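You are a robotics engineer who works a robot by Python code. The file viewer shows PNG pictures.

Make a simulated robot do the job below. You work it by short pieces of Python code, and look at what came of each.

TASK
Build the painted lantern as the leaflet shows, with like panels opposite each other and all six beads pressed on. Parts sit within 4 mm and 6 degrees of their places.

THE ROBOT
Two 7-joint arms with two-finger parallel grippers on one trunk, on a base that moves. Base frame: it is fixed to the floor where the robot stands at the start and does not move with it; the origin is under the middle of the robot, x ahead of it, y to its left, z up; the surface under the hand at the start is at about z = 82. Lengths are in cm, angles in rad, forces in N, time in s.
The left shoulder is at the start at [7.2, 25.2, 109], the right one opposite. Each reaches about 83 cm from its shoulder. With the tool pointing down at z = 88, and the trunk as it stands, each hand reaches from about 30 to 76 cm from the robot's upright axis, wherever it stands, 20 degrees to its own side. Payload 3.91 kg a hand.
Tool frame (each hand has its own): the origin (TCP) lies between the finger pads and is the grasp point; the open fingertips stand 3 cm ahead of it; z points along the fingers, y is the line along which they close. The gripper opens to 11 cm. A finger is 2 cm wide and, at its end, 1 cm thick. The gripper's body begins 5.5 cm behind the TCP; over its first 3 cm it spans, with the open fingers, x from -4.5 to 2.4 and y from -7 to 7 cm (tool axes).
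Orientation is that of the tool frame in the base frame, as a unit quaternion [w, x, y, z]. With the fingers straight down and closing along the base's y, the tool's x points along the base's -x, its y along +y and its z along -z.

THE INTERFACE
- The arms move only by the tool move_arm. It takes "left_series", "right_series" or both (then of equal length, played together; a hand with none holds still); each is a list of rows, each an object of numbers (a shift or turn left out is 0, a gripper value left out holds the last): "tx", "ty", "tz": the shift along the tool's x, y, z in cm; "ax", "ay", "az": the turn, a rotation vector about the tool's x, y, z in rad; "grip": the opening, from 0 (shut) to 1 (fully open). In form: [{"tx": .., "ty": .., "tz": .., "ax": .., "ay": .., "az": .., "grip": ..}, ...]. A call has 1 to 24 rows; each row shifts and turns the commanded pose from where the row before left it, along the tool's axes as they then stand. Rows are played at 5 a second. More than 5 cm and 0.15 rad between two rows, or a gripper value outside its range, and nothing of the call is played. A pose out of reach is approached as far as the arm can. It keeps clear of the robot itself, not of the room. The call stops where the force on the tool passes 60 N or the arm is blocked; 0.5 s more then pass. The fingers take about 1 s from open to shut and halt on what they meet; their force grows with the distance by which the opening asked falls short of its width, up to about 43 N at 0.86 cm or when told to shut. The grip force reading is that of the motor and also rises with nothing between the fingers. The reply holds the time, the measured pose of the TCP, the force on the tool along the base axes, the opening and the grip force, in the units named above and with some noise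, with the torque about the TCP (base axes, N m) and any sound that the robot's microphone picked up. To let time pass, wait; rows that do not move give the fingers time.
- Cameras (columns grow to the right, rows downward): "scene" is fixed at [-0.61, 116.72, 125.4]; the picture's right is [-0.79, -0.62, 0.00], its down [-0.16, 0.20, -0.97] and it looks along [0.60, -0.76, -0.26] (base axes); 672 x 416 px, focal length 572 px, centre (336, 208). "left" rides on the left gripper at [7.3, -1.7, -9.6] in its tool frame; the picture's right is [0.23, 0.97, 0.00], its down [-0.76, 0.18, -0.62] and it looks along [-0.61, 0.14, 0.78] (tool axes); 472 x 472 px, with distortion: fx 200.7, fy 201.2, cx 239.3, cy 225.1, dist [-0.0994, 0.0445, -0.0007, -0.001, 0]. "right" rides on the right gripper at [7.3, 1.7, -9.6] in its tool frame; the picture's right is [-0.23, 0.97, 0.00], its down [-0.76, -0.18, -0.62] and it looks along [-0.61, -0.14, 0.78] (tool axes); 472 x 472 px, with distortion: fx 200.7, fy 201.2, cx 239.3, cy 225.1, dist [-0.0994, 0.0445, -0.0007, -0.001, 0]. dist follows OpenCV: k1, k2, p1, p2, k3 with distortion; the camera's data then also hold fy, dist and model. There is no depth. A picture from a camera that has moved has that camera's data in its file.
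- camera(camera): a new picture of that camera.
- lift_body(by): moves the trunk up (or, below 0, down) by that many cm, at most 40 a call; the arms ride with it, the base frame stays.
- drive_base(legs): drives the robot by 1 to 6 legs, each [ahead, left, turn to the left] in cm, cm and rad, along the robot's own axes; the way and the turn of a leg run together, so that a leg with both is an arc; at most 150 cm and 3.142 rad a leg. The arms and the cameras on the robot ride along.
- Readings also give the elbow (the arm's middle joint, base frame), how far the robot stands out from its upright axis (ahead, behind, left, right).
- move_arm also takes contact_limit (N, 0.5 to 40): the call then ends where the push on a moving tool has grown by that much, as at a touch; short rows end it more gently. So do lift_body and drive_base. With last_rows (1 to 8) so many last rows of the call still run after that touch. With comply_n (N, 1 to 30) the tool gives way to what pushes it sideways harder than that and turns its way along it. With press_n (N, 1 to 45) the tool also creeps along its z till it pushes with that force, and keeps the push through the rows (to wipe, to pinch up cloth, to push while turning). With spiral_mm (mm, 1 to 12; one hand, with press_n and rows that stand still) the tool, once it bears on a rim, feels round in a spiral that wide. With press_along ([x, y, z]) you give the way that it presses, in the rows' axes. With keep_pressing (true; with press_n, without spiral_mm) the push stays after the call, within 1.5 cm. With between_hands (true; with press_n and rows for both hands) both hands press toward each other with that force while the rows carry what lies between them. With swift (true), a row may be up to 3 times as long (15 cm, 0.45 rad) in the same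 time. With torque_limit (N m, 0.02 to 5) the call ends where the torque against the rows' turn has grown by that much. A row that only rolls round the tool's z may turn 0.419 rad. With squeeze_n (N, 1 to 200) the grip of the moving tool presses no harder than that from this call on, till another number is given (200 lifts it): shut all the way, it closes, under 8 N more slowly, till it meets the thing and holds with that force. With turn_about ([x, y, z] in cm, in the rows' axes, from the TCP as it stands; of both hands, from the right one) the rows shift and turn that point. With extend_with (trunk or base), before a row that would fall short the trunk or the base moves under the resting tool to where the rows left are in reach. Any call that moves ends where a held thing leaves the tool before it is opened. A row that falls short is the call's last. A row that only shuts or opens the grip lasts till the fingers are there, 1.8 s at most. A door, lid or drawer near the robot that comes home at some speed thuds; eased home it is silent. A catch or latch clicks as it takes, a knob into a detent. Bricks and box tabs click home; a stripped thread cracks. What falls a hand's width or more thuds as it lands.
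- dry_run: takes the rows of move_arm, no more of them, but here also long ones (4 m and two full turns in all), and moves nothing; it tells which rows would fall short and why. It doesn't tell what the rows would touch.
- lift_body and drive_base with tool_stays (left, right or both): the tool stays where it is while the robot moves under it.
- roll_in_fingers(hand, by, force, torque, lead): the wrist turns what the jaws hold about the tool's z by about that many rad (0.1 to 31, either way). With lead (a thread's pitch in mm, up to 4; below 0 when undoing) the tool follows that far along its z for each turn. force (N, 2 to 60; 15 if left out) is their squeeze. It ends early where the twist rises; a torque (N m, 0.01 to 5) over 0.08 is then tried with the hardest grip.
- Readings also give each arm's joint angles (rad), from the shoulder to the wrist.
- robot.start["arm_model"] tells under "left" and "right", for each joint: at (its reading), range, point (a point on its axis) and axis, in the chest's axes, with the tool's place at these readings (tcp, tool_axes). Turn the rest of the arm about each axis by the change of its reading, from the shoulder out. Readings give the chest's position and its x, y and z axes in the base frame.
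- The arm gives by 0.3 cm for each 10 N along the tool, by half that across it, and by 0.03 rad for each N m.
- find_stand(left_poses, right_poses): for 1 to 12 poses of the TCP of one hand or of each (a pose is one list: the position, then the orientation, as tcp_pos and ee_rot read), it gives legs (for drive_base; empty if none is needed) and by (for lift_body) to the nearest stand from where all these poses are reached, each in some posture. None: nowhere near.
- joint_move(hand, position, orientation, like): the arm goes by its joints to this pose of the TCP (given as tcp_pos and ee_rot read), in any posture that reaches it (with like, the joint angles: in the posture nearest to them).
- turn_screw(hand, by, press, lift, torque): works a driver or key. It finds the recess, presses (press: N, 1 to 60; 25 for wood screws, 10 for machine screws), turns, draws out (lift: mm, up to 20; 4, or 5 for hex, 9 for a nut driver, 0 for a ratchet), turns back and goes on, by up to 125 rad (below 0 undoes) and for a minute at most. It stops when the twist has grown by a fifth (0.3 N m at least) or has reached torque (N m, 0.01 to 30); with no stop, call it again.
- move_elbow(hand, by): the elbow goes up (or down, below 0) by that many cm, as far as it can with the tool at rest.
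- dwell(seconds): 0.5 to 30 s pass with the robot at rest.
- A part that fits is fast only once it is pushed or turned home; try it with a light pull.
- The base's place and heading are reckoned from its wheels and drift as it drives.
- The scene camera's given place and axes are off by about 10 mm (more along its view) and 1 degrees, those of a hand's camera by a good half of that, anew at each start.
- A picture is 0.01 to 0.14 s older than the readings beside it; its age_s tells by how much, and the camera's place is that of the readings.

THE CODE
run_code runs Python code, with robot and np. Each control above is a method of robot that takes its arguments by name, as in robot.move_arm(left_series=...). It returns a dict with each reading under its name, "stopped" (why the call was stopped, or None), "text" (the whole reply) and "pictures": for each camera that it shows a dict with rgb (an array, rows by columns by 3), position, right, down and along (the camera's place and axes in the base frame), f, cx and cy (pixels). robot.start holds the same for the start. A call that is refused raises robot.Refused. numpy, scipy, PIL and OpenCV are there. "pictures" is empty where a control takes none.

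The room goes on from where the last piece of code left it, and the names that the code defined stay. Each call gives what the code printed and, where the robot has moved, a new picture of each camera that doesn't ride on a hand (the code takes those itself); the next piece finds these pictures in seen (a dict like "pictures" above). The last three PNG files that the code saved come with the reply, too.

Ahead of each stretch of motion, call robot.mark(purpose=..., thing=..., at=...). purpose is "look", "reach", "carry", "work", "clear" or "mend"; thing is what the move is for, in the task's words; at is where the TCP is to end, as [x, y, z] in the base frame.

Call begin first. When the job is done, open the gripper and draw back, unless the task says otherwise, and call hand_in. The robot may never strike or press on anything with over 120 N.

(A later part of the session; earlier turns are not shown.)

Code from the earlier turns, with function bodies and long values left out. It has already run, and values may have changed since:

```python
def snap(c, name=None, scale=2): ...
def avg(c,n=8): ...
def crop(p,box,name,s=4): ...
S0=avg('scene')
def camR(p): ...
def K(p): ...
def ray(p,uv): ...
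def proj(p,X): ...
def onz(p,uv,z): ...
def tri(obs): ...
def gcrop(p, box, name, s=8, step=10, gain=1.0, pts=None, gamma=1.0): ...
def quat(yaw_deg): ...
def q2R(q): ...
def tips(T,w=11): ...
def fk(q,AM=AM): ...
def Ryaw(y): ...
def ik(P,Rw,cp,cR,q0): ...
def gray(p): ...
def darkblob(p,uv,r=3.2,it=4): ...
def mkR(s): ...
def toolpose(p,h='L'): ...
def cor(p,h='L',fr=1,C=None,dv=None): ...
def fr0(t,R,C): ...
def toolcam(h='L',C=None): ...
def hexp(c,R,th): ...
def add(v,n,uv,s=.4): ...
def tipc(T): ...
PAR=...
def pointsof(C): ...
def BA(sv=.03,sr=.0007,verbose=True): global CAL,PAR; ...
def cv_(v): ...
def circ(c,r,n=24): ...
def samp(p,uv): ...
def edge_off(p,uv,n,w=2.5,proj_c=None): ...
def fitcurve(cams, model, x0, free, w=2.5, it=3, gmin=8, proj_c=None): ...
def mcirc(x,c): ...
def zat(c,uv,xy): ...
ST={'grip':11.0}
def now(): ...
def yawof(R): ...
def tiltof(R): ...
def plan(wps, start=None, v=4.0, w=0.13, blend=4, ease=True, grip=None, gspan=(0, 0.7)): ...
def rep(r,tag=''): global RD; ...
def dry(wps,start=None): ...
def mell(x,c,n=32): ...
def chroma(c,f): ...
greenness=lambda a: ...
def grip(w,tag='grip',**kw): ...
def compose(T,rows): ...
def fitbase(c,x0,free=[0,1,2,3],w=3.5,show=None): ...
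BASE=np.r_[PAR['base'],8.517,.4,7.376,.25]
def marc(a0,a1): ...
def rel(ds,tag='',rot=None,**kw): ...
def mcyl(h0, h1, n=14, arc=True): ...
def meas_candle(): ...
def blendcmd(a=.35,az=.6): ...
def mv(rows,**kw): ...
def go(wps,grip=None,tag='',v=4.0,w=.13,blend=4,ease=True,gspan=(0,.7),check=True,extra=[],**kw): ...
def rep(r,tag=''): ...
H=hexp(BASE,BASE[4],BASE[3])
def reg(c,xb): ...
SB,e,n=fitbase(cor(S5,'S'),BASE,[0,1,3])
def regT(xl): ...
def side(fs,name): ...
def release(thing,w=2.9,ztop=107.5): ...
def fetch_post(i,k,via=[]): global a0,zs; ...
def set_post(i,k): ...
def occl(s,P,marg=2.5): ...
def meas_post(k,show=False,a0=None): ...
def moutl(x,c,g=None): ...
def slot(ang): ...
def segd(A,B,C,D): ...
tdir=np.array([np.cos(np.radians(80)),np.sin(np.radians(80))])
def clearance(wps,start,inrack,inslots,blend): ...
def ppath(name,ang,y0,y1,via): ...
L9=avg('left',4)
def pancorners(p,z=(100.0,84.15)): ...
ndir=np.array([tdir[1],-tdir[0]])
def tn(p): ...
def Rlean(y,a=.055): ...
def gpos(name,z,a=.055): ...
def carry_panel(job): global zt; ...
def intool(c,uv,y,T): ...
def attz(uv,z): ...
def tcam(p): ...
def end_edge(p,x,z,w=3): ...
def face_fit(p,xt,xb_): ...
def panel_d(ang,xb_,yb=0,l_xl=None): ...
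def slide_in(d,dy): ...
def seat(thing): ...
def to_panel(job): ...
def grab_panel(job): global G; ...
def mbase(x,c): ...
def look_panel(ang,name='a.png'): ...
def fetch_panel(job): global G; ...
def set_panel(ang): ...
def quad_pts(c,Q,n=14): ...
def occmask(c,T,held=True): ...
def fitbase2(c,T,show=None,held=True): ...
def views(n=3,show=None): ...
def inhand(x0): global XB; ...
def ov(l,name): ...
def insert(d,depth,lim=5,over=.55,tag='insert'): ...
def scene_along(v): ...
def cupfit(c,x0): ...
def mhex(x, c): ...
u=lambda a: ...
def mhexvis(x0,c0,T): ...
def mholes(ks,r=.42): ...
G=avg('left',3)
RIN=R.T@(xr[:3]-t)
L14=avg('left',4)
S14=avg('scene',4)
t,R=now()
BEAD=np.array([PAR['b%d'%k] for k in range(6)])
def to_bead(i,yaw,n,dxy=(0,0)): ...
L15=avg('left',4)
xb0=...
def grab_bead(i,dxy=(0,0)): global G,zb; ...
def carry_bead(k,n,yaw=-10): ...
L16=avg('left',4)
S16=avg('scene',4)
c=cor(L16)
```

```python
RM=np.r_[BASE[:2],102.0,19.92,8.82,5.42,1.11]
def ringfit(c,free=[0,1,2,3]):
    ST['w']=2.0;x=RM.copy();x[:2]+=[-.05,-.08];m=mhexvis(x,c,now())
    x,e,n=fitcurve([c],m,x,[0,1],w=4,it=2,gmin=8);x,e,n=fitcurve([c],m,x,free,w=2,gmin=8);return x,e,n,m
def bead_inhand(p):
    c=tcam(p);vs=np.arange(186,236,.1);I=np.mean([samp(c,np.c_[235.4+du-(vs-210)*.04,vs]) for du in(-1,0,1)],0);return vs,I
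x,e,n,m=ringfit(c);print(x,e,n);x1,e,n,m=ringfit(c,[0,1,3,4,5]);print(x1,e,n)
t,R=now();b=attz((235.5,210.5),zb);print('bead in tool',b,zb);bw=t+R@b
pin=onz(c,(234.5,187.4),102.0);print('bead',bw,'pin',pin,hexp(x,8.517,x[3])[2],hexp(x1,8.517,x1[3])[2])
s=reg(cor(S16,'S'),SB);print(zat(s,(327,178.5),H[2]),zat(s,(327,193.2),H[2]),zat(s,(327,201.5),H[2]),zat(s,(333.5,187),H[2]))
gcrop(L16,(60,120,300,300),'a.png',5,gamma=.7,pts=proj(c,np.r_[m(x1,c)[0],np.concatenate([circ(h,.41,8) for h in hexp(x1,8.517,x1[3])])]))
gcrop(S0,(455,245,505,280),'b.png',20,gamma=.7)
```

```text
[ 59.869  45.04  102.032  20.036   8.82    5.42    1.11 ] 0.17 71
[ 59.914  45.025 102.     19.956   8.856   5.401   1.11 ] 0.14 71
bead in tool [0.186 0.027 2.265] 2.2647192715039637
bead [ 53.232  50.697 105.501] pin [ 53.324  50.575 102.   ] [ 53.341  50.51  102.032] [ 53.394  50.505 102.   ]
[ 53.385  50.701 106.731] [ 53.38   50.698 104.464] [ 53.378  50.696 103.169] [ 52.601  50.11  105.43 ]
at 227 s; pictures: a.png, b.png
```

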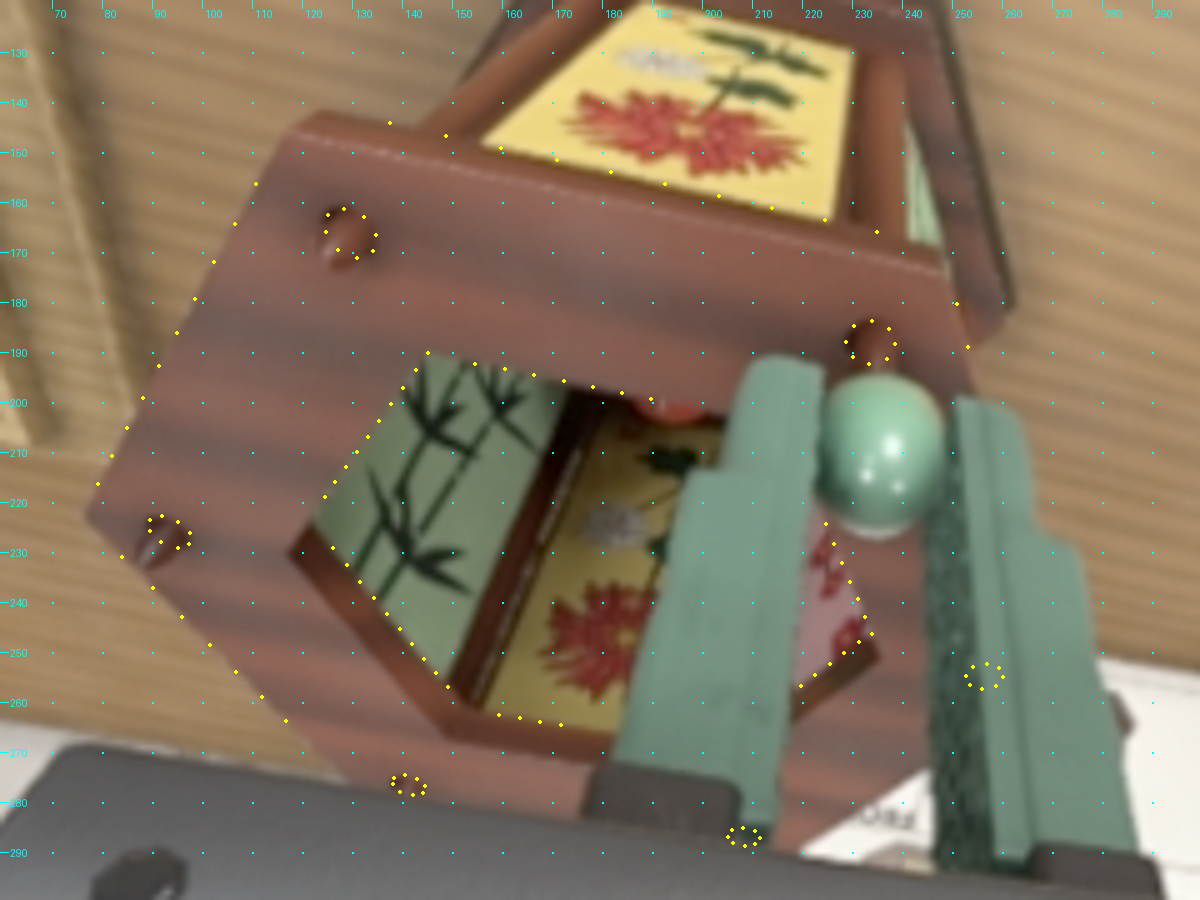

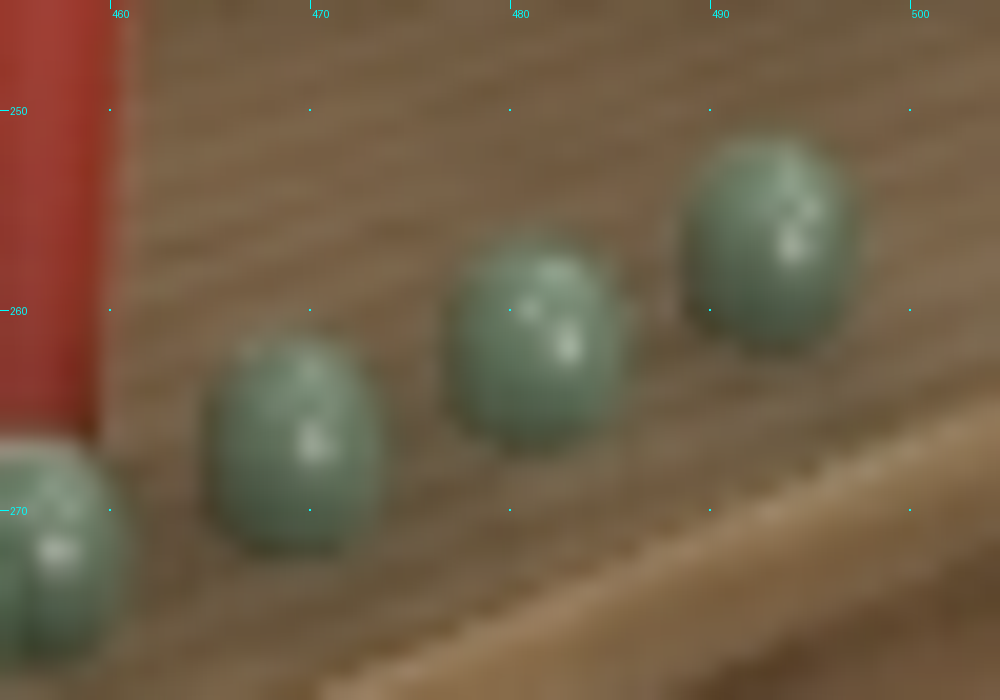

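```python
RM[4:6]=8.84,5.41
z0=now()[0][2]
rel([[.1,-.11,-.6],[0,0,-.5],[0,0,-.3],[0,0,-.25],[0,0,-.25],[0,0,-.2],[0,0,-.2],[0,0,-.2],[0,0,-.2],[0,0,-.2]],'lower',contact_limit=5)
print(z0-now()[0][2],[l for l in RD['text'].split('\n') if 'sound' in l or 'heard' in l or 'click' in l])
def beadpics(k,name='a.png'):
    l=avg('left',3);s=avg('scene',3);u=proj(reg(cor(s,'S'),SB),H[k]+[0,0,18.4])[0].astype(int)
    gcrop(l,(205,175,265,235),'t1.jpg',9,gamma=.7);gcrop(s,(u[0]-20,u[1]-24,u[0]+20,u[1]+16),'t2.jpg',13.5,gamma=.7);side(['t1.jpg','t2.jpg'],name);return l,s
l,s=beadpics(2)
```

```text
lower pos [ 53.54  50.46 105.29] yaw -10.09 tilt [-0.0008, 0.0065] F [0.2, 1.5, -0.5] M [0.15, -0.01, 0.01] w 1.78 43.6 stop: stopped in row 10 (left hand): the force on the tool changed by as much as was asked; the 
     {'heard': 'snap'}
2.4786223926691804 ['heard: snap']
at 230 s; pictures: scene, a.png
```

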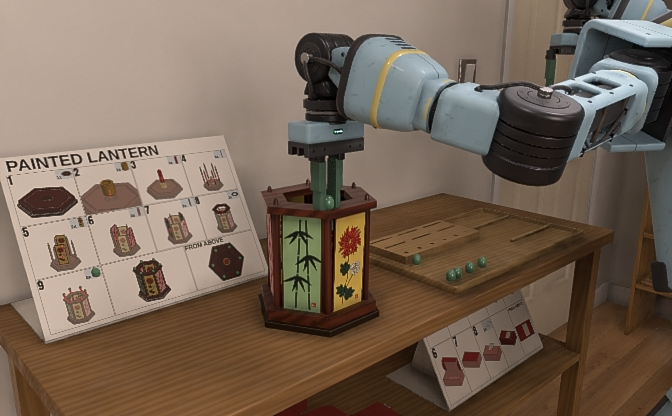

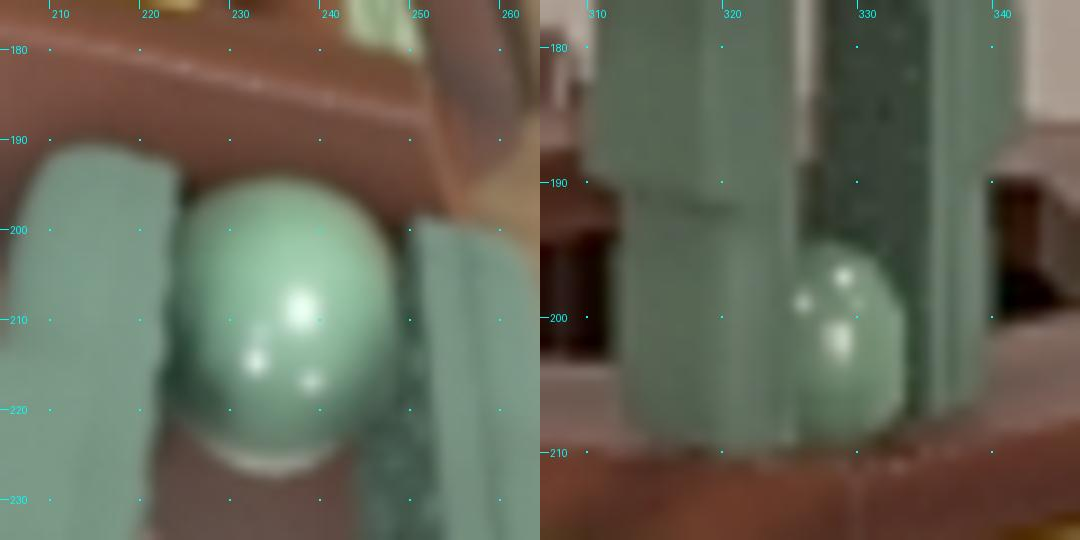

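```python
robot.mark(purpose='work',thing='bead 1 (press on)',at=[*H[2][:2],105.2])
rel([[0,0,-.3],[0,0,-.2],[0,0,0],[0,0,0]],'press')
release('bead 1',3.0)
l,s=beadpics(2,'c.png')
to_bead(1,-10,2);grab_bead(1);carry_bead(1,2)
def meas_bead(k,name='a.png'):
    p=avg('left',4);c=cor(p);x,e,n,m=ringfit(c);t,R=now()
    tc=tcam(p);xb,e2,n2=fitcurve([chroma(tc,greenness)],lambda a,c:tuple(q[np.abs(mell(a,c)[0][:,1]-a[1])<.62*a[3]] for q in mell(a,c)),[.1,0,zb,1.0,1.35],[0],w=5,gmin=3)
    bw=t+R@[xb[0],0,zb];pin=hexp(x,8.517,x[3])[k];d=pin-bw;d[2]+=1.02
    print('  ring',x[:4].round(2),e,n,'bead x',xb[0].round(3),e2,'d',d.round(3))
    s=reg(cor(avg('scene',3),'S'),SB);u=proj(s,H[k]+[0,0,18.4])[0].astype(int)
    gcrop(p,(205,172,265,232),'t1.jpg',9,gamma=.7,pts=np.r_[proj(tc,mell(xb,tc)[0][::2]),proj(c,circ(pin,.41,10))]);gcrop(s,(u[0]-20,u[1]-26,u[0]+20,u[1]+14),'t2.jpg',13.5,gamma=.7,pts=proj(s,mell(np.r_[H[k][:2]-d[:2],102-d[2]+1.1,1,1.15],s)[0][::2]));side(['t1.jpg','t2.jpg'],name)
    return d
tc=tcam(L16);print('first bead x',fitcurve([chroma(tc,greenness)],lambda a,c:tuple(q[np.abs(mell(a,c)[0][:,1]-a[1])<.62*a[3]] for q in mell(a,c)),[.1,0,2.265,1.0,1.35],[0],w=5,gmin=3))
d=meas_bead(1)
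```

```text
press pos [ 53.64  50.44 105.3 ] yaw -10.10 tilt [0.001, 0.0081] F [0.0, 0.5, 12.6] M [0.14, 0.03, -0.02] w 1.78 43.0 stop: None
     {'left_mean force': [-0.13, 0.93, 11.74]}
open pos [ 53.47  50.51 105.27] yaw -10.10 tilt [0.0011, -0.0007] F [0.4, -1.1, 0.5] M [0.01, -0.01, 0.01] w 2.99 0.0 stop: None
above bead pos [44.92  9.45 89.18] yaw -10.14 tilt [0.0004, 0.0008] F [0.5, -0.9, -0.3] M [-0.05, -0.01, -0.01] w 3.3 0.1 stop: None
[-0.843, 1.759, 0.656, 2.412, 1.21, -1.171, 1.548] [46.45, 37.27, 121.08]
  bead [44.889  9.261 83.3    0.917  1.1  ] 0.15
at bead pos [44.75  9.42 85.65] yaw -10.20 tilt [0.0004, 0.0002] F [0.1, -0.3, 0.4] M [0.0, -0.02, 0.0] w 3.3 0.2 stop: None
grip pos [44.76  9.42 85.64] yaw -10.19 tilt [0.0003, 0.0002] F [0.1, 0.3, -0.3] M [-0.01, 0.0, -0.01] w 1.77 43.5 stop: None
     {'left_mean force': [-0.34, 0.08, 0.05]}
over pin pos [ 61.49  53.35 107.79] yaw -10.14 tilt [-0.0002, 0.0003] F [-0.2, 0.7, -0.1] M [0.02, 0.01, 0.0] w 1.77 43.0 stop: None
[-0.909, 1.199, 1.662, 1.246, 1.321, -1.901, -0.269] [32.49, 47.64, 117.65]
first bead x (array([0.189, 0.   , 2.265, 1.   , 1.35 ]), np.float64(0.27), 14)
  ring [ 59.97  44.93 101.97  19.91] 0.23 94 bead x 0.146 0.92 d [ 0.121 -0.07  -2.456]
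at 242 s; pictures: scene, c.png, a.png
```

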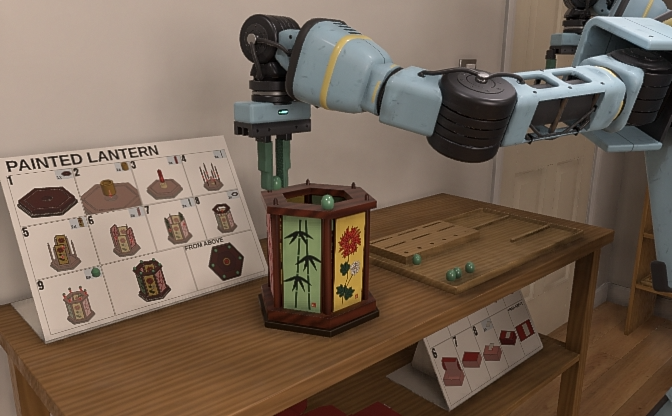

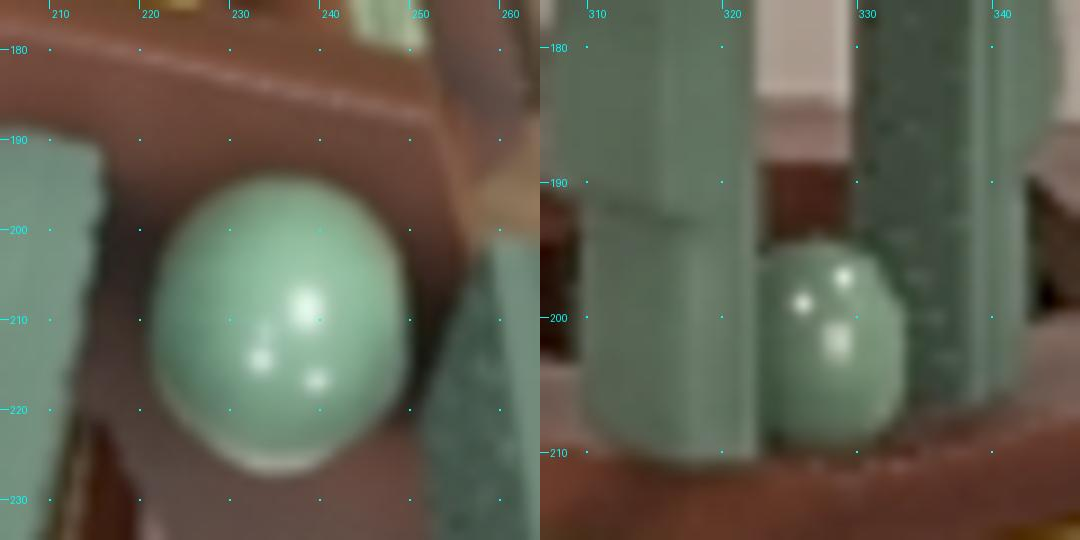

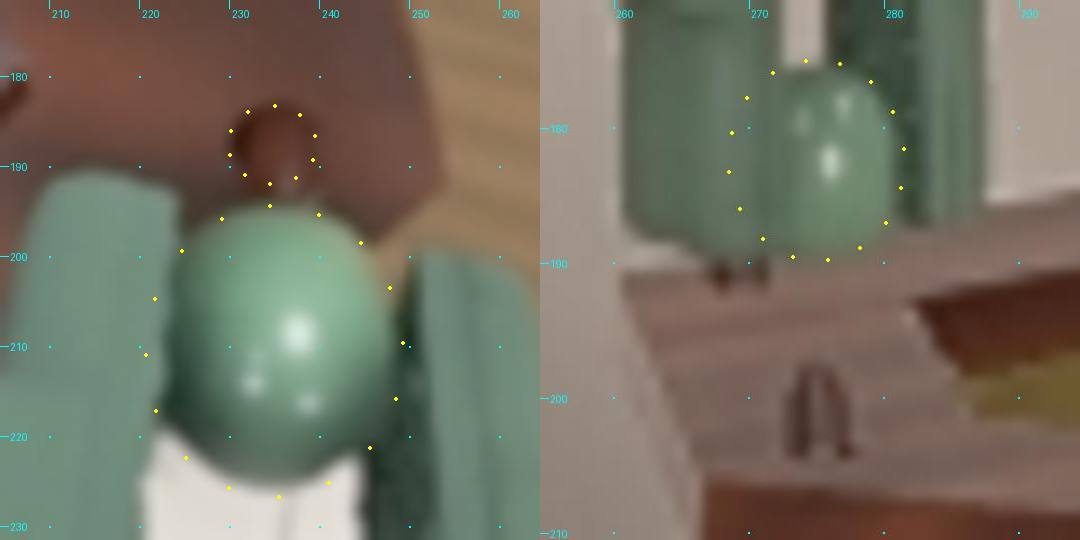

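```python
SNAP={}
def press_bead(k,n,d):
    robot.mark(purpose='work',thing='bead %d (press on)'%n,at=[*H[k][:2],105.3])
    z0=now()[0][2];ex=-d[2]-2.48
    r=rel([[d[0],d[1],-.6-ex],[0,0,-.5],[0,0,-.3],[0,0,-.25],[0,0,-.25],[0,0,-.2],[0,0,-.2],[0,0,-.2],[0,0,-.2],[0,0,-.2],[0,0,-.2]],'lower',contact_limit=7)
    SNAP[k]=r.get('heard');print('  left to go',round(-d[2]-(z0-now()[0][2]),2),SNAP[k]);beadpics(k,'b.png');return SNAP[k]
h=press_bead(1,2,np.array([.1,-.05,d[2]]))
assert h=='snap'
release('bead 2',3.0)
to_bead(2,-10,3);grab_bead(2);carry_bead(0,3);d=meas_bead(0)
```

```text
lower pos [ 61.53  53.47 105.29] yaw -10.11 tilt [-0.0044, 0.0022] F [-1.1, 0.3, 0.5] M [0.05, 0.11, 0.01] w 1.77 43.1 stop: stopped in row 10 (left hand): the force on the tool changed by as much as was asked; the 
     {'heard': 'snap'}
  left to go -0.04 snap
open pos [ 61.53  53.46 105.28] yaw -10.12 tilt [-0.0049, 0.0028] F [0.5, 1.0, -0.4] M [0.01, -0.01, -0.02] w 2.97 0.2 stop: None
     {'left_mean force': [-0.5, 0.08, 0.02]}
above bead pos [45.7  13.78 89.33] yaw -10.08 tilt [0.0013, -0.0005] F [1.1, -0.2, 0.3] M [0.01, -0.01, 0.01] w 3.26 0.0 stop: None
[-0.895, 1.525, 0.757, 2.416, 1.194, -1.276, 1.34] [41.13, 42.63, 118.65]
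  bead [45.494 13.716 83.3    0.912  1.1  ] 0.17
at bead pos [45.5  13.69 85.64] yaw -10.10 tilt [0.004, -0.0003] F [0.0, -0.1, -0.2] M [-0.01, 0.0, 0.0] w 3.26 0.2 stop: None
grip pos [45.51 13.7  85.63] yaw -10.09 tilt [0.0041, -0.0002] F [0.8, 0.3, -0.8] M [-0.01, -0.01, 0.0] w 1.76 42.9 stop: None
     {'left_mean force': [-0.05, -0.26, 0.09]}
over pin pos [ 67.75  48.09 107.55] yaw -10.00 tilt [0.0022, -0.0004] F [0.8, -0.4, 0.8] M [0.01, 0.0, -0.03] w 1.76 43.0 stop: None
[-0.813, 1.386, 1.499, 1.133, 1.347, -1.848, -0.175] [37.91, 45.13, 118.83]
  ring [ 59.82  45.13 101.93  20.14] 0.16 69 bead x -0.02 0.63 d [ 0.041 -0.02  -2.268]
at 255 s; pictures: scene, b.png, a.png
```

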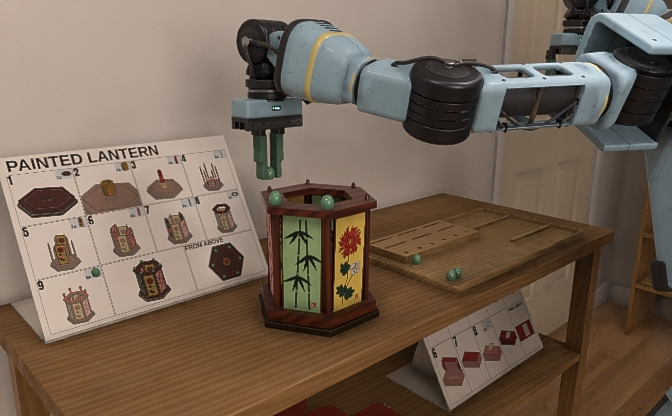

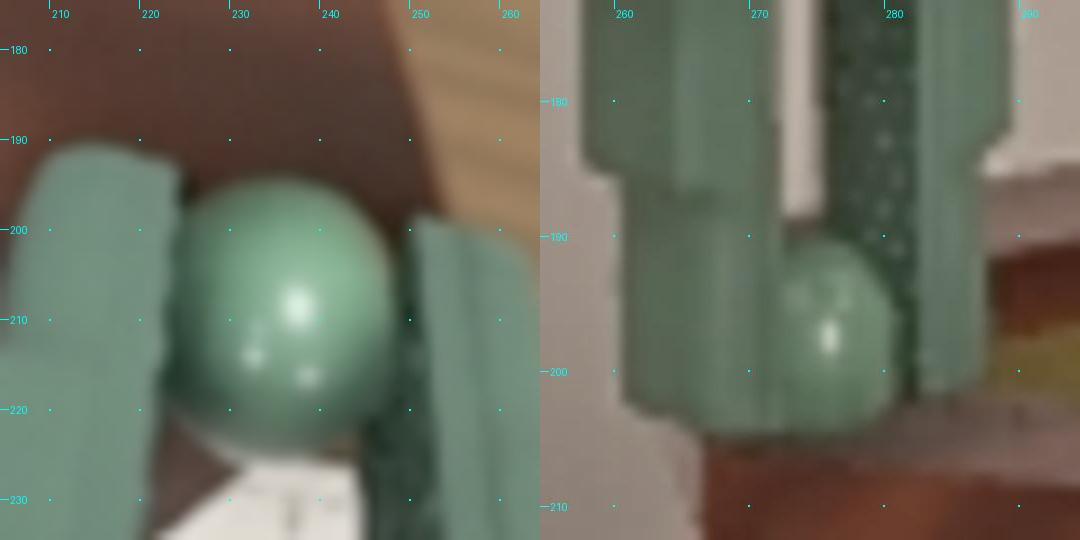

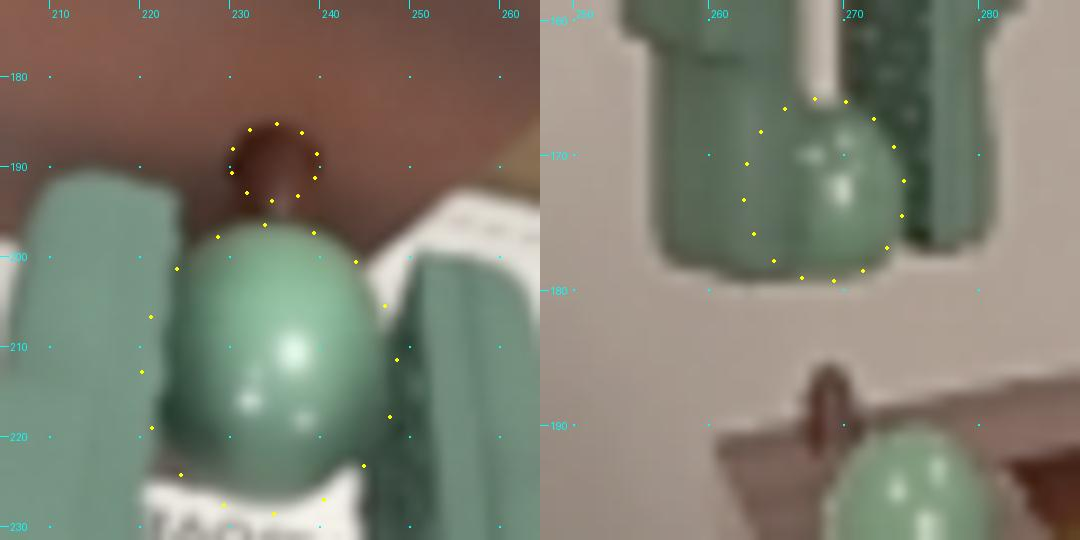

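```python
h=press_bead(0,3,d);assert h=='snap'
c9=cor(L9);print('bead/rack edge',tn(onz(c9,(177,107.5),83.3)),tn(onz(c9,(185.3,107),84.15)),tn(onz(c9,(180.3,160),84.15)))
release('bead 3',3.0)
to_bead(5,-10,4,-.25*ndir)
p=avg('left',3);c=cor(p);gcrop(p,(190,150,290,240),'a.png',9,gamma=.8)
x,e,n=fitcurve([chroma(c,greenness)],mell,np.r_[BEAD[5],83.3,.92,1.1],[0,1,3],w=5);print(x,tn(x),tn(now()[0]))
```

```text
lower pos [ 67.96  47.94 105.41] yaw -10.08 tilt [-0.001, -0.0014] F [-0.5, -0.5, 3.4] M [0.02, 0.11, 0.03] w 1.76 43.2 stop: stopped in row 11 (left hand): the force on the tool changed by as much as was asked; the 
     {'heard': 'snap'}
  left to go 0.13 snap
bead/rack edge [25.837 52.526] [26.313 53.78 ] [18.919 53.696]
open pos [ 67.95  47.93 105.41] yaw -10.08 tilt [-0.0015, -0.0009] F [0.5, -0.4, 0.4] M [0.02, -0.03, 0.01] w 2.98 0.1 stop: None
above bead pos [56.21 16.4  89.05] yaw -10.12 tilt [-0.0046, -0.0026] F [-1.3, -1.1, -0.4] M [-0.03, 0.0, -0.01] w 3.26 0.0 stop: None
[-0.944, 1.571, 0.881, 2.056, 1.382, -1.222, 0.993] [42.42, 41.79, 119.26]
[56.193 16.32  83.3    0.896  1.1  ] [25.83  52.505] [25.91  52.506]
at 262 s; pictures: scene, b.png, a.png
```

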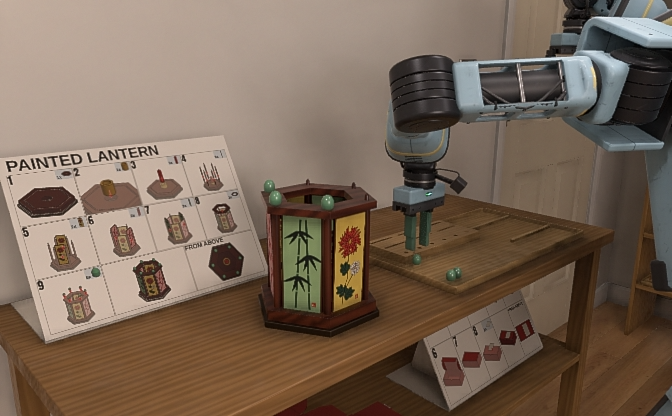

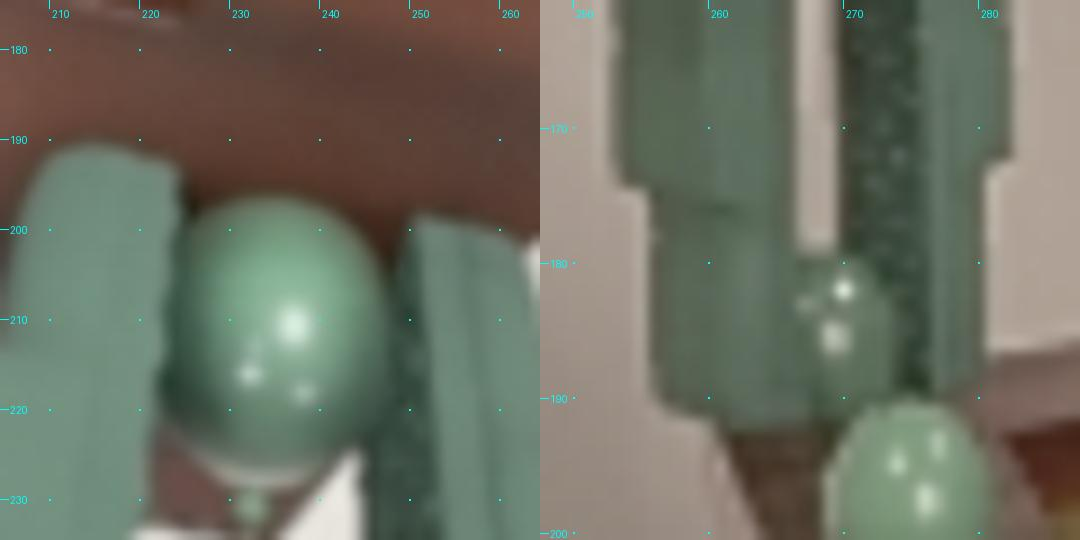

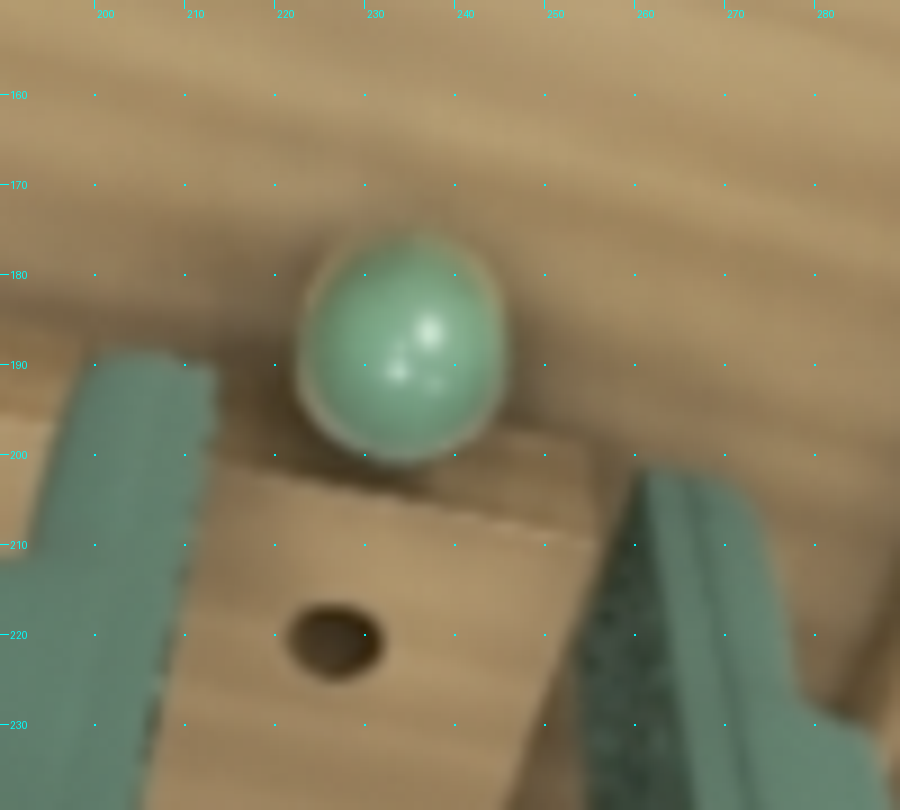

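```python
grab_bead(5,-.28*ndir);carry_bead(5,4);d=meas_bead(5)
```

```text
bead [56.207 16.318 83.3    0.897  1.1  ] 0.23
at bead pos [56.07 16.42 85.6 ] yaw -10.16 tilt [-0.0032, -0.0045] F [-0.2, 0.3, 0.3] M [0.01, 0.0, 0.02] w 3.26 0.2 stop: None
grip pos [56.07 16.42 85.61] yaw -10.16 tilt [-0.003, -0.0045] F [0.2, -0.1, 0.2] M [0.0, 0.0, -0.02] w 1.73 43.0 stop: None
     {'left_mean force': [-0.05, 0.18, 0.01]}
over pin pos [ 66.5   39.65 107.64] yaw -10.27 tilt [-0.0013, 0.0029] F [0.2, 1.1, -0.5] M [-0.02, 0.0, 0.01] w 1.73 42.6 stop: None
[-0.581, 1.353, 1.29, 1.442, 1.379, -1.916, 0.115] [37.85, 45.22, 117.22]
  ring [ 59.87  45.19 101.72  20.17] 0.28 74 bead x 0.005 0.9 d [-0.08   0.076 -2.596]
at 268 s; pictures: scene, a.png
```

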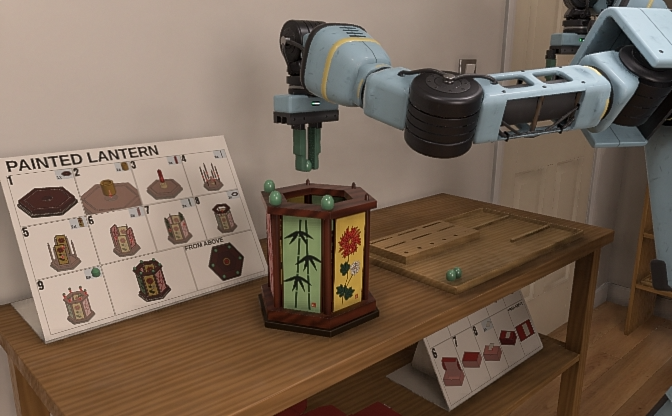

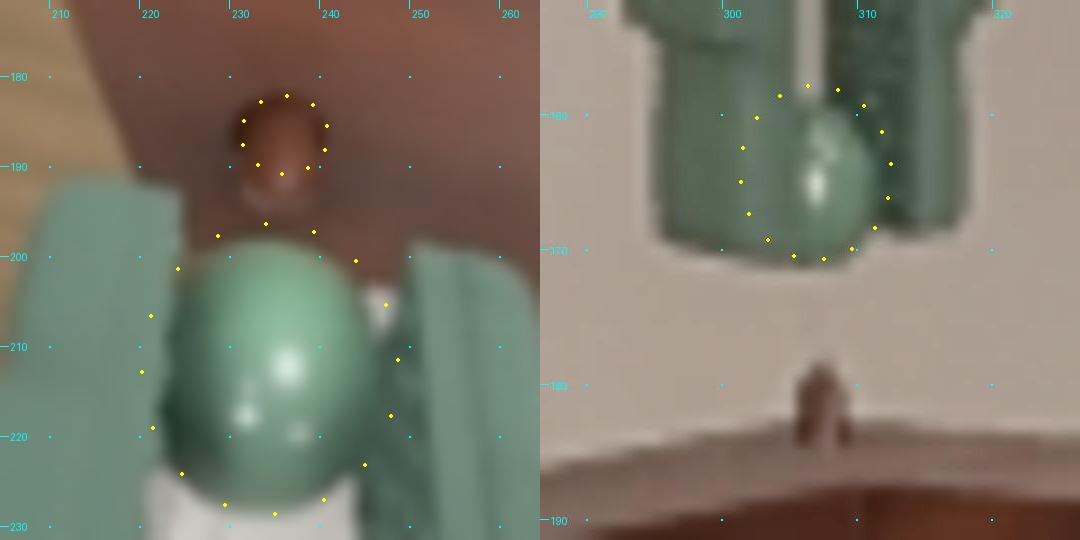

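```python
def beadx(p,z):
    tc=tcam(p)
    def m(a,c):
        P,Tn=mell(a,c,48);k=(np.abs(P[:,1]-a[1])<.55)&(P[:,0]>a[0]);return P[k],Tn[k]
    K0=None
    def m2(a,c):
        P,Tn=mell(a,c,48);P0=mell(np.array([0,0,z,1,1.35]),c,48)[0];k=(np.abs(P0[:,1])<.55)&(P0[:,0]>0);return P[k],Tn[k]
    return fitcurve([chroma(tc,lambda a:a[...,1])],m2,[0,0,z,1.0,1.35],[0],w=5,gmin=3)
print('first',beadx(L16,2.265))
def meas_bead(k,name='a.png'):
    p=avg('left',4);c=cor(p);RM[2]=101.97;x,e,n,m=ringfit(c,[0,1,3]);t,R=now();tc=tcam(p)
    xb,e2,n2=beadx(p,zb);pin=hexp(x,8.517,x[3])[k];a0=np.degrees(np.arctan2(R[1,0],R[0,0]))
    xh,e3,n3=fitcurve([c],marc(a0-95,a0+95),np.r_[pin,.41],[0,1],w=2.5,proj_c=np.array([1.,0,0]),gmin=3)
    bw=t+R@[xb[0],0,zb];d=pin-bw;d[2]+=1.02;d2=xh[:3]-bw
    print('  ring',x[:4].round(2),e,n,'bead x',xb[0].round(3),e2,'d ring',d.round(3),'d hole',d2[:2].round(3),e3)
    if np.linalg.norm(d[:2]-d2[:2])<.2: d[:2]=.3*d[:2]+.7*d2[:2]
    s=reg(cor(avg('scene',3),'S'),SB);u=proj(s,H[k]+[0,0,18.4])[0].astype(int)
    gcrop(p,(205,172,265,232),'t1.jpg',9,gamma=.7,pts=np.r_[proj(tc,mell(xb,tc)[0][::2]),proj(c,circ(xh,.41,10))]);gcrop(s,(u[0]-20,u[1]-26,u[0]+20,u[1]+14),'t2.jpg',13.5,gamma=.7,pts=proj(s,mell(np.r_[H[k][:2]-d[:2],102-d[2]+1.1,1,1.15],s)[0][::2]));side(['t1.jpg','t2.jpg'],name)
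    return d
d=meas_bead(5);print(d)
gcrop(G,(205,172,265,242),'b.png',9,gamma=.7)
```

```text
first (array([0.191, 0.   , 2.265, 1.   , 1.35 ]), np.float64(0.07), 9)
  ring [ 59.83  45.22 101.97  20.13] 0.46 60 bead x -0.18 0.13 d ring [-0.308  0.133 -2.345] d hole [-0.444  0.098] 0.11
[-0.403  0.108 -2.345]
at 268 s; pictures: a.png, b.png
```

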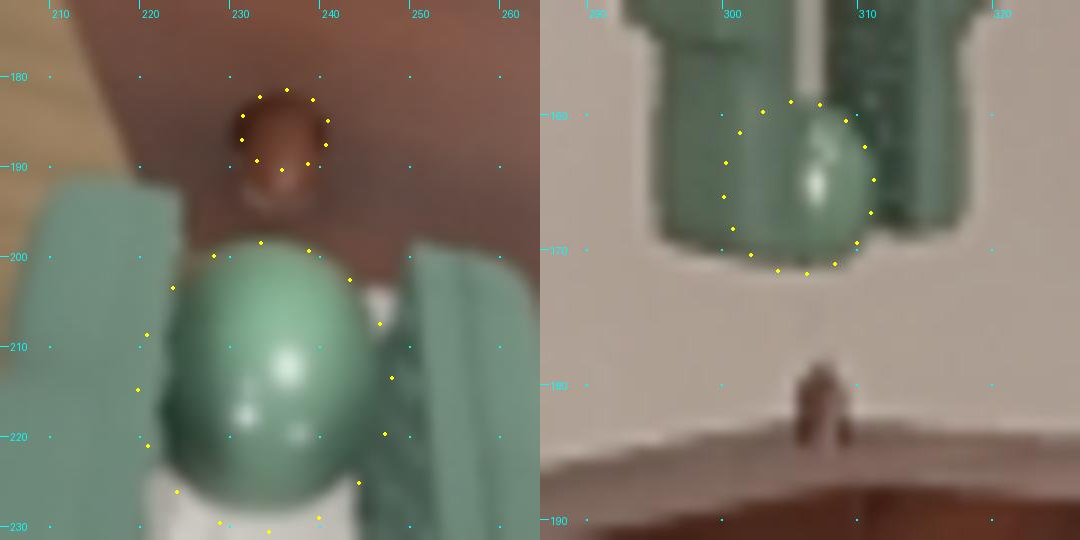

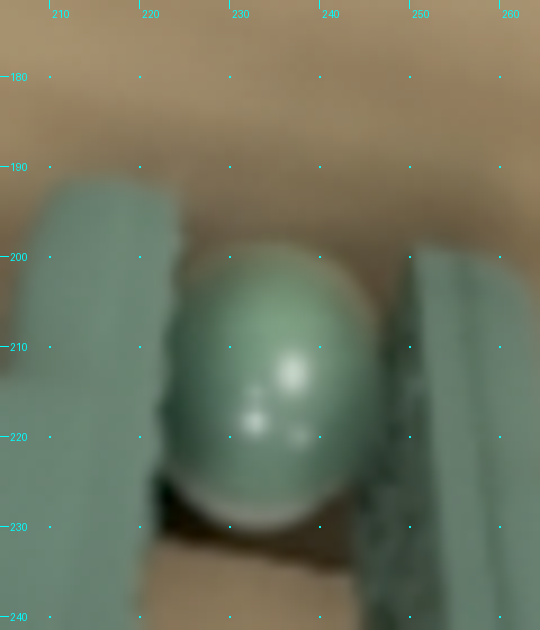

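```python
h=press_bead(5,4,np.array([-.38,.09,-2.35]));assert h=='snap'
release('bead 4',3.0)
to_bead(4,-100,5)
p=avg('left',3);c=cor(p)
x,e,n=fitcurve([chroma(c,greenness)],mell,np.r_[BEAD[4]-[.15,.1],83.3,.92,1.1],[0,1,3],w=4);print(x,e,tn(x),tn(now()[0]))
gcrop(p,(190,150,290,240),'a.png',9,gamma=.8,pts=proj(c,mell(x,c)[0]))
```

```text
lower pos [ 66.18  39.72 105.4 ] yaw -10.23 tilt [-0.0047, 0.0027] F [-1.4, 0.6, -0.7] M [-0.02, 0.01, 0.02] w 1.73 42.7 stop: stopped in row 11 (left hand): the force on the tool changed by as much as was asked; the 
     {'heard': 'snap'}
  left to go 0.1 snap
open pos [ 66.09  39.67 105.38] yaw -10.18 tilt [-0.0021, 0.0035] F [-0.6, -0.4, 0.2] M [-0.01, -0.02, -0.04] w 3.05 0.0 stop: None
     {'left_mean force': [-0.32, 0.13, 0.09]}
above bead pos [46.78 20.03 89.19] yaw -100.01 tilt [-0.0023, 0.0032] F [-0.8, 0.3, 0.0] M [-0.02, 0.03, 0.04] w 3.05 0.0 stop: None
[-0.81, 1.223, 0.766, 2.375, 1.182, -1.408, -0.543] [33.68, 47.2, 114.37]
[46.491 20.045 83.3    0.91   1.1  ] 0.28 [27.813 42.304] [27.848 42.588]
at 275 s; pictures: scene, b.png, a.png
```

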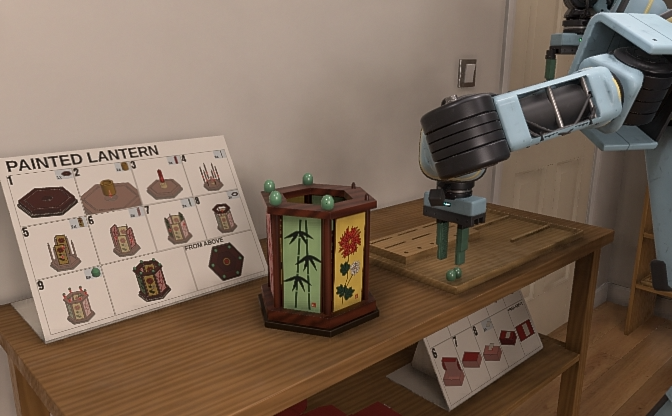

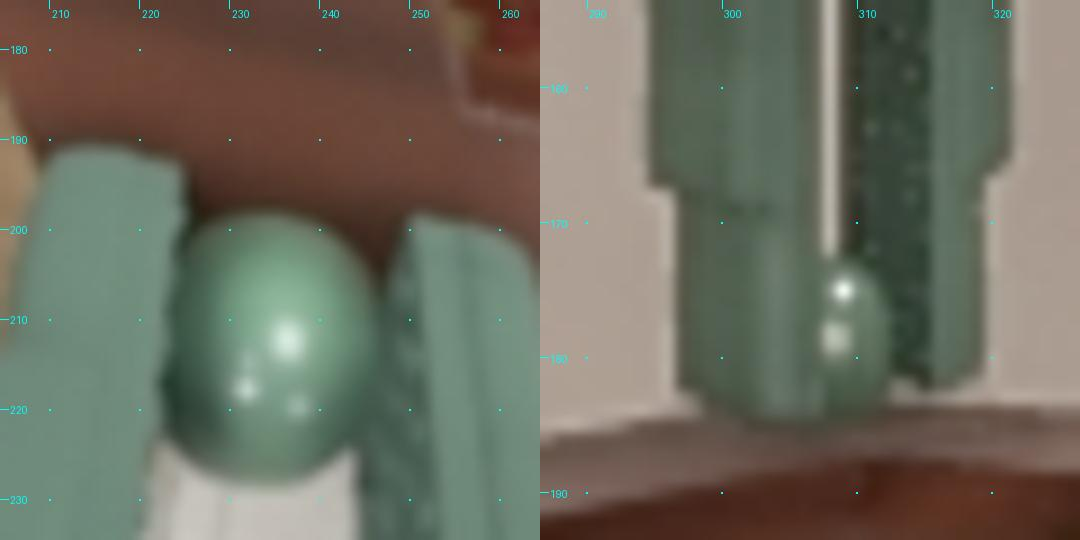

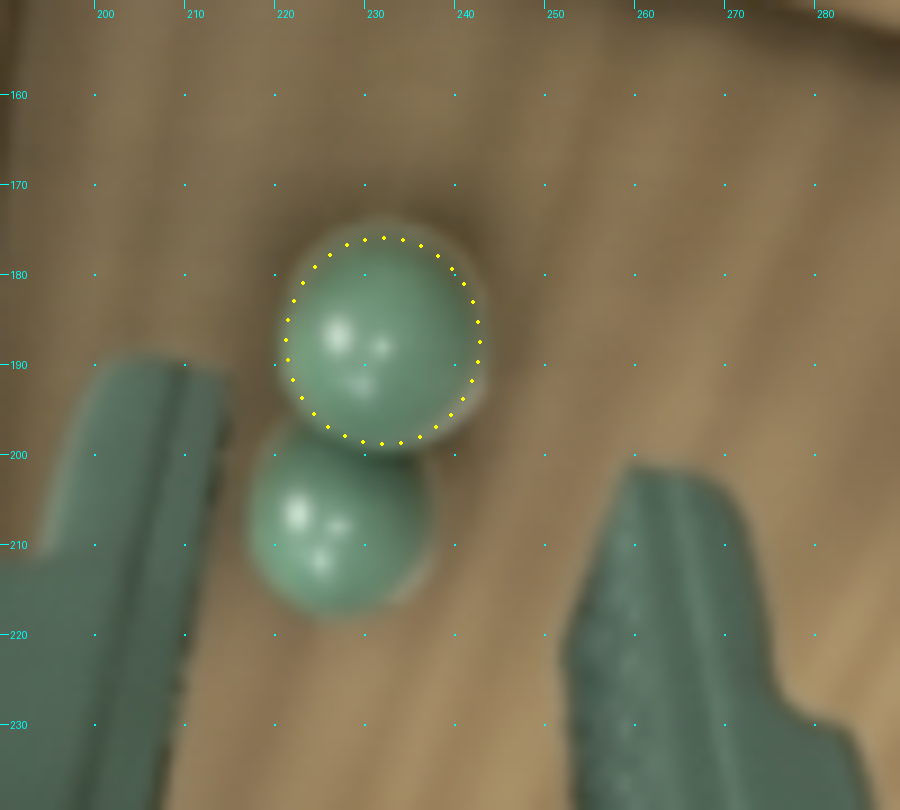

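```python
grab_bead(4,.1*tdir);carry_bead(3,5,-100);d=meas_bead(3);print(d)
```

```text
bead [46.489 20.041 83.3    0.91   1.1  ] 0.25
at bead pos [46.64 20.09 85.84] yaw -99.78 tilt [-0.0017, 0.0027] F [0.6, -0.8, -0.1] M [-0.02, 0.01, 0.03] w 3.05 0.0 stop: None
grip pos [46.44 20.17 85.74] yaw -99.89 tilt [-0.0008, 0.0021] F [0.0, 0.3, -0.7] M [-0.01, -0.01, -0.02] w 1.78 42.8 stop: None
     {'left_mean force': [0.02, -0.26, -0.18]}
over pin pos [ 51.66  42.27 107.85] yaw -99.83 tilt [0.0011, 0.0021] F [-0.2, 0.4, 0.2] M [-0.02, 0.0, 0.0] w 1.78 42.5 stop: None
[-0.942, 0.934, 1.663, 1.948, 1.522, -1.948, -1.368] [23.77, 49.61, 115.77]
  ring [ 59.7   45.07 101.97  19.76] 0.28 96 bead x 0.004 0.12 d ring [ 0.016 -0.091 -2.411] d hole [ 0.015 -0.074] 0.2
[ 0.015 -0.079 -2.411]
at 280 s; pictures: scene, a.png
```

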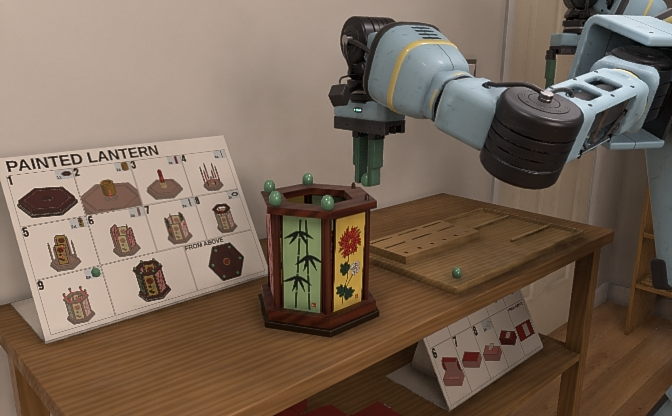

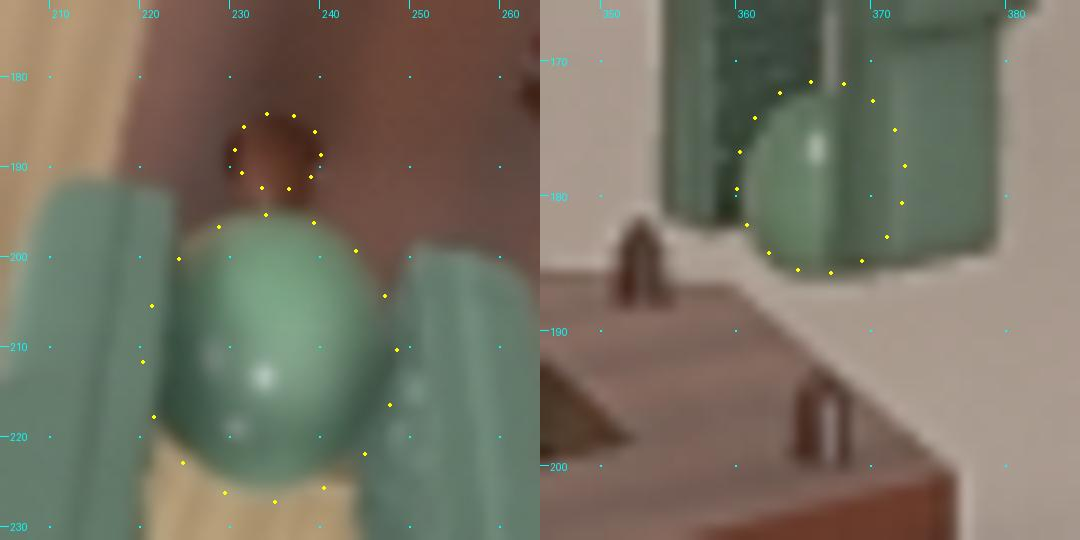

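```python
h=press_bead(3,5,np.array([.04,-.06,-2.38]));assert h=='snap'
release('bead 5',3.0)
BEAD[3]-=[.15,.08]
to_bead(3,-100,6);grab_bead(3);carry_bead(4,6,-100);d=meas_bead(4);print(d)
```

```text
lower pos [ 51.86  42.14 105.61] yaw -99.83 tilt [-0.0012, 0.0025] F [-0.7, 0.9, -0.5] M [0.1, 0.03, 0.0] w 1.78 43.2 stop: stopped in row 10 (left hand): the force on the tool changed by as much as was asked; the 
     {'heard': 'snap'}
  left to go 0.15 snap
open pos [ 51.81  42.09 105.5 ] yaw -99.99 tilt [0.0022, -0.0035] F [-0.1, -0.9, -0.5] M [0.01, 0.01, -0.01] w 2.94 0.1 stop: None
     {'left_mean force': [-0.24, 0.11, 0.4]}
above bead pos [46.26 18.06 89.22] yaw -99.88 tilt [-0.0004, -0.0024] F [0.9, -0.2, -0.6] M [-0.02, -0.02, -0.01] w 3.26 0.1 stop: None
[-0.836, 1.297, 0.784, 2.416, 1.19, -1.379, -0.442] [35.73, 46.19, 115.07]
  bead [46.206 18.067 83.3    0.918  1.1  ] 0.08
at bead pos [46.22 17.93 85.54] yaw -99.78 tilt [0.002, -0.0032] F [-0.8, 0.6, -0.3] M [-0.05, 0.02, 0.03] w 3.26 0.1 stop: None
grip pos [46.21 17.93 85.53] yaw -99.76 tilt [0.0019, -0.0032] F [0.1, 0.0, 0.5] M [0.0, 0.02, -0.03] w 1.78 43.4 stop: None
     {'left_mean force': [-0.24, -0.18, -0.38]}
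over pin pos [ 58.7   36.71 107.5 ] yaw -99.78 tilt [0.0031, -0.0031] F [-0.7, -0.5, -0.5] M [0.0, 0.0, -0.02] w 1.78 43.5 stop: None
[-0.881, 1.164, 1.574, 1.833, 1.522, -1.915, -1.243] [31.32, 48.04, 116.4]
  ring [ 59.86  45.06 101.97  20.08] 0.38 67 bead x 0.094 0.13 d ring [-0.324 -0.13  -2.289] d hole [-0.291 -0.078] 0.19
[-0.301 -0.093 -2.289]
at 292 s; pictures: scene, b.png, a.png
```

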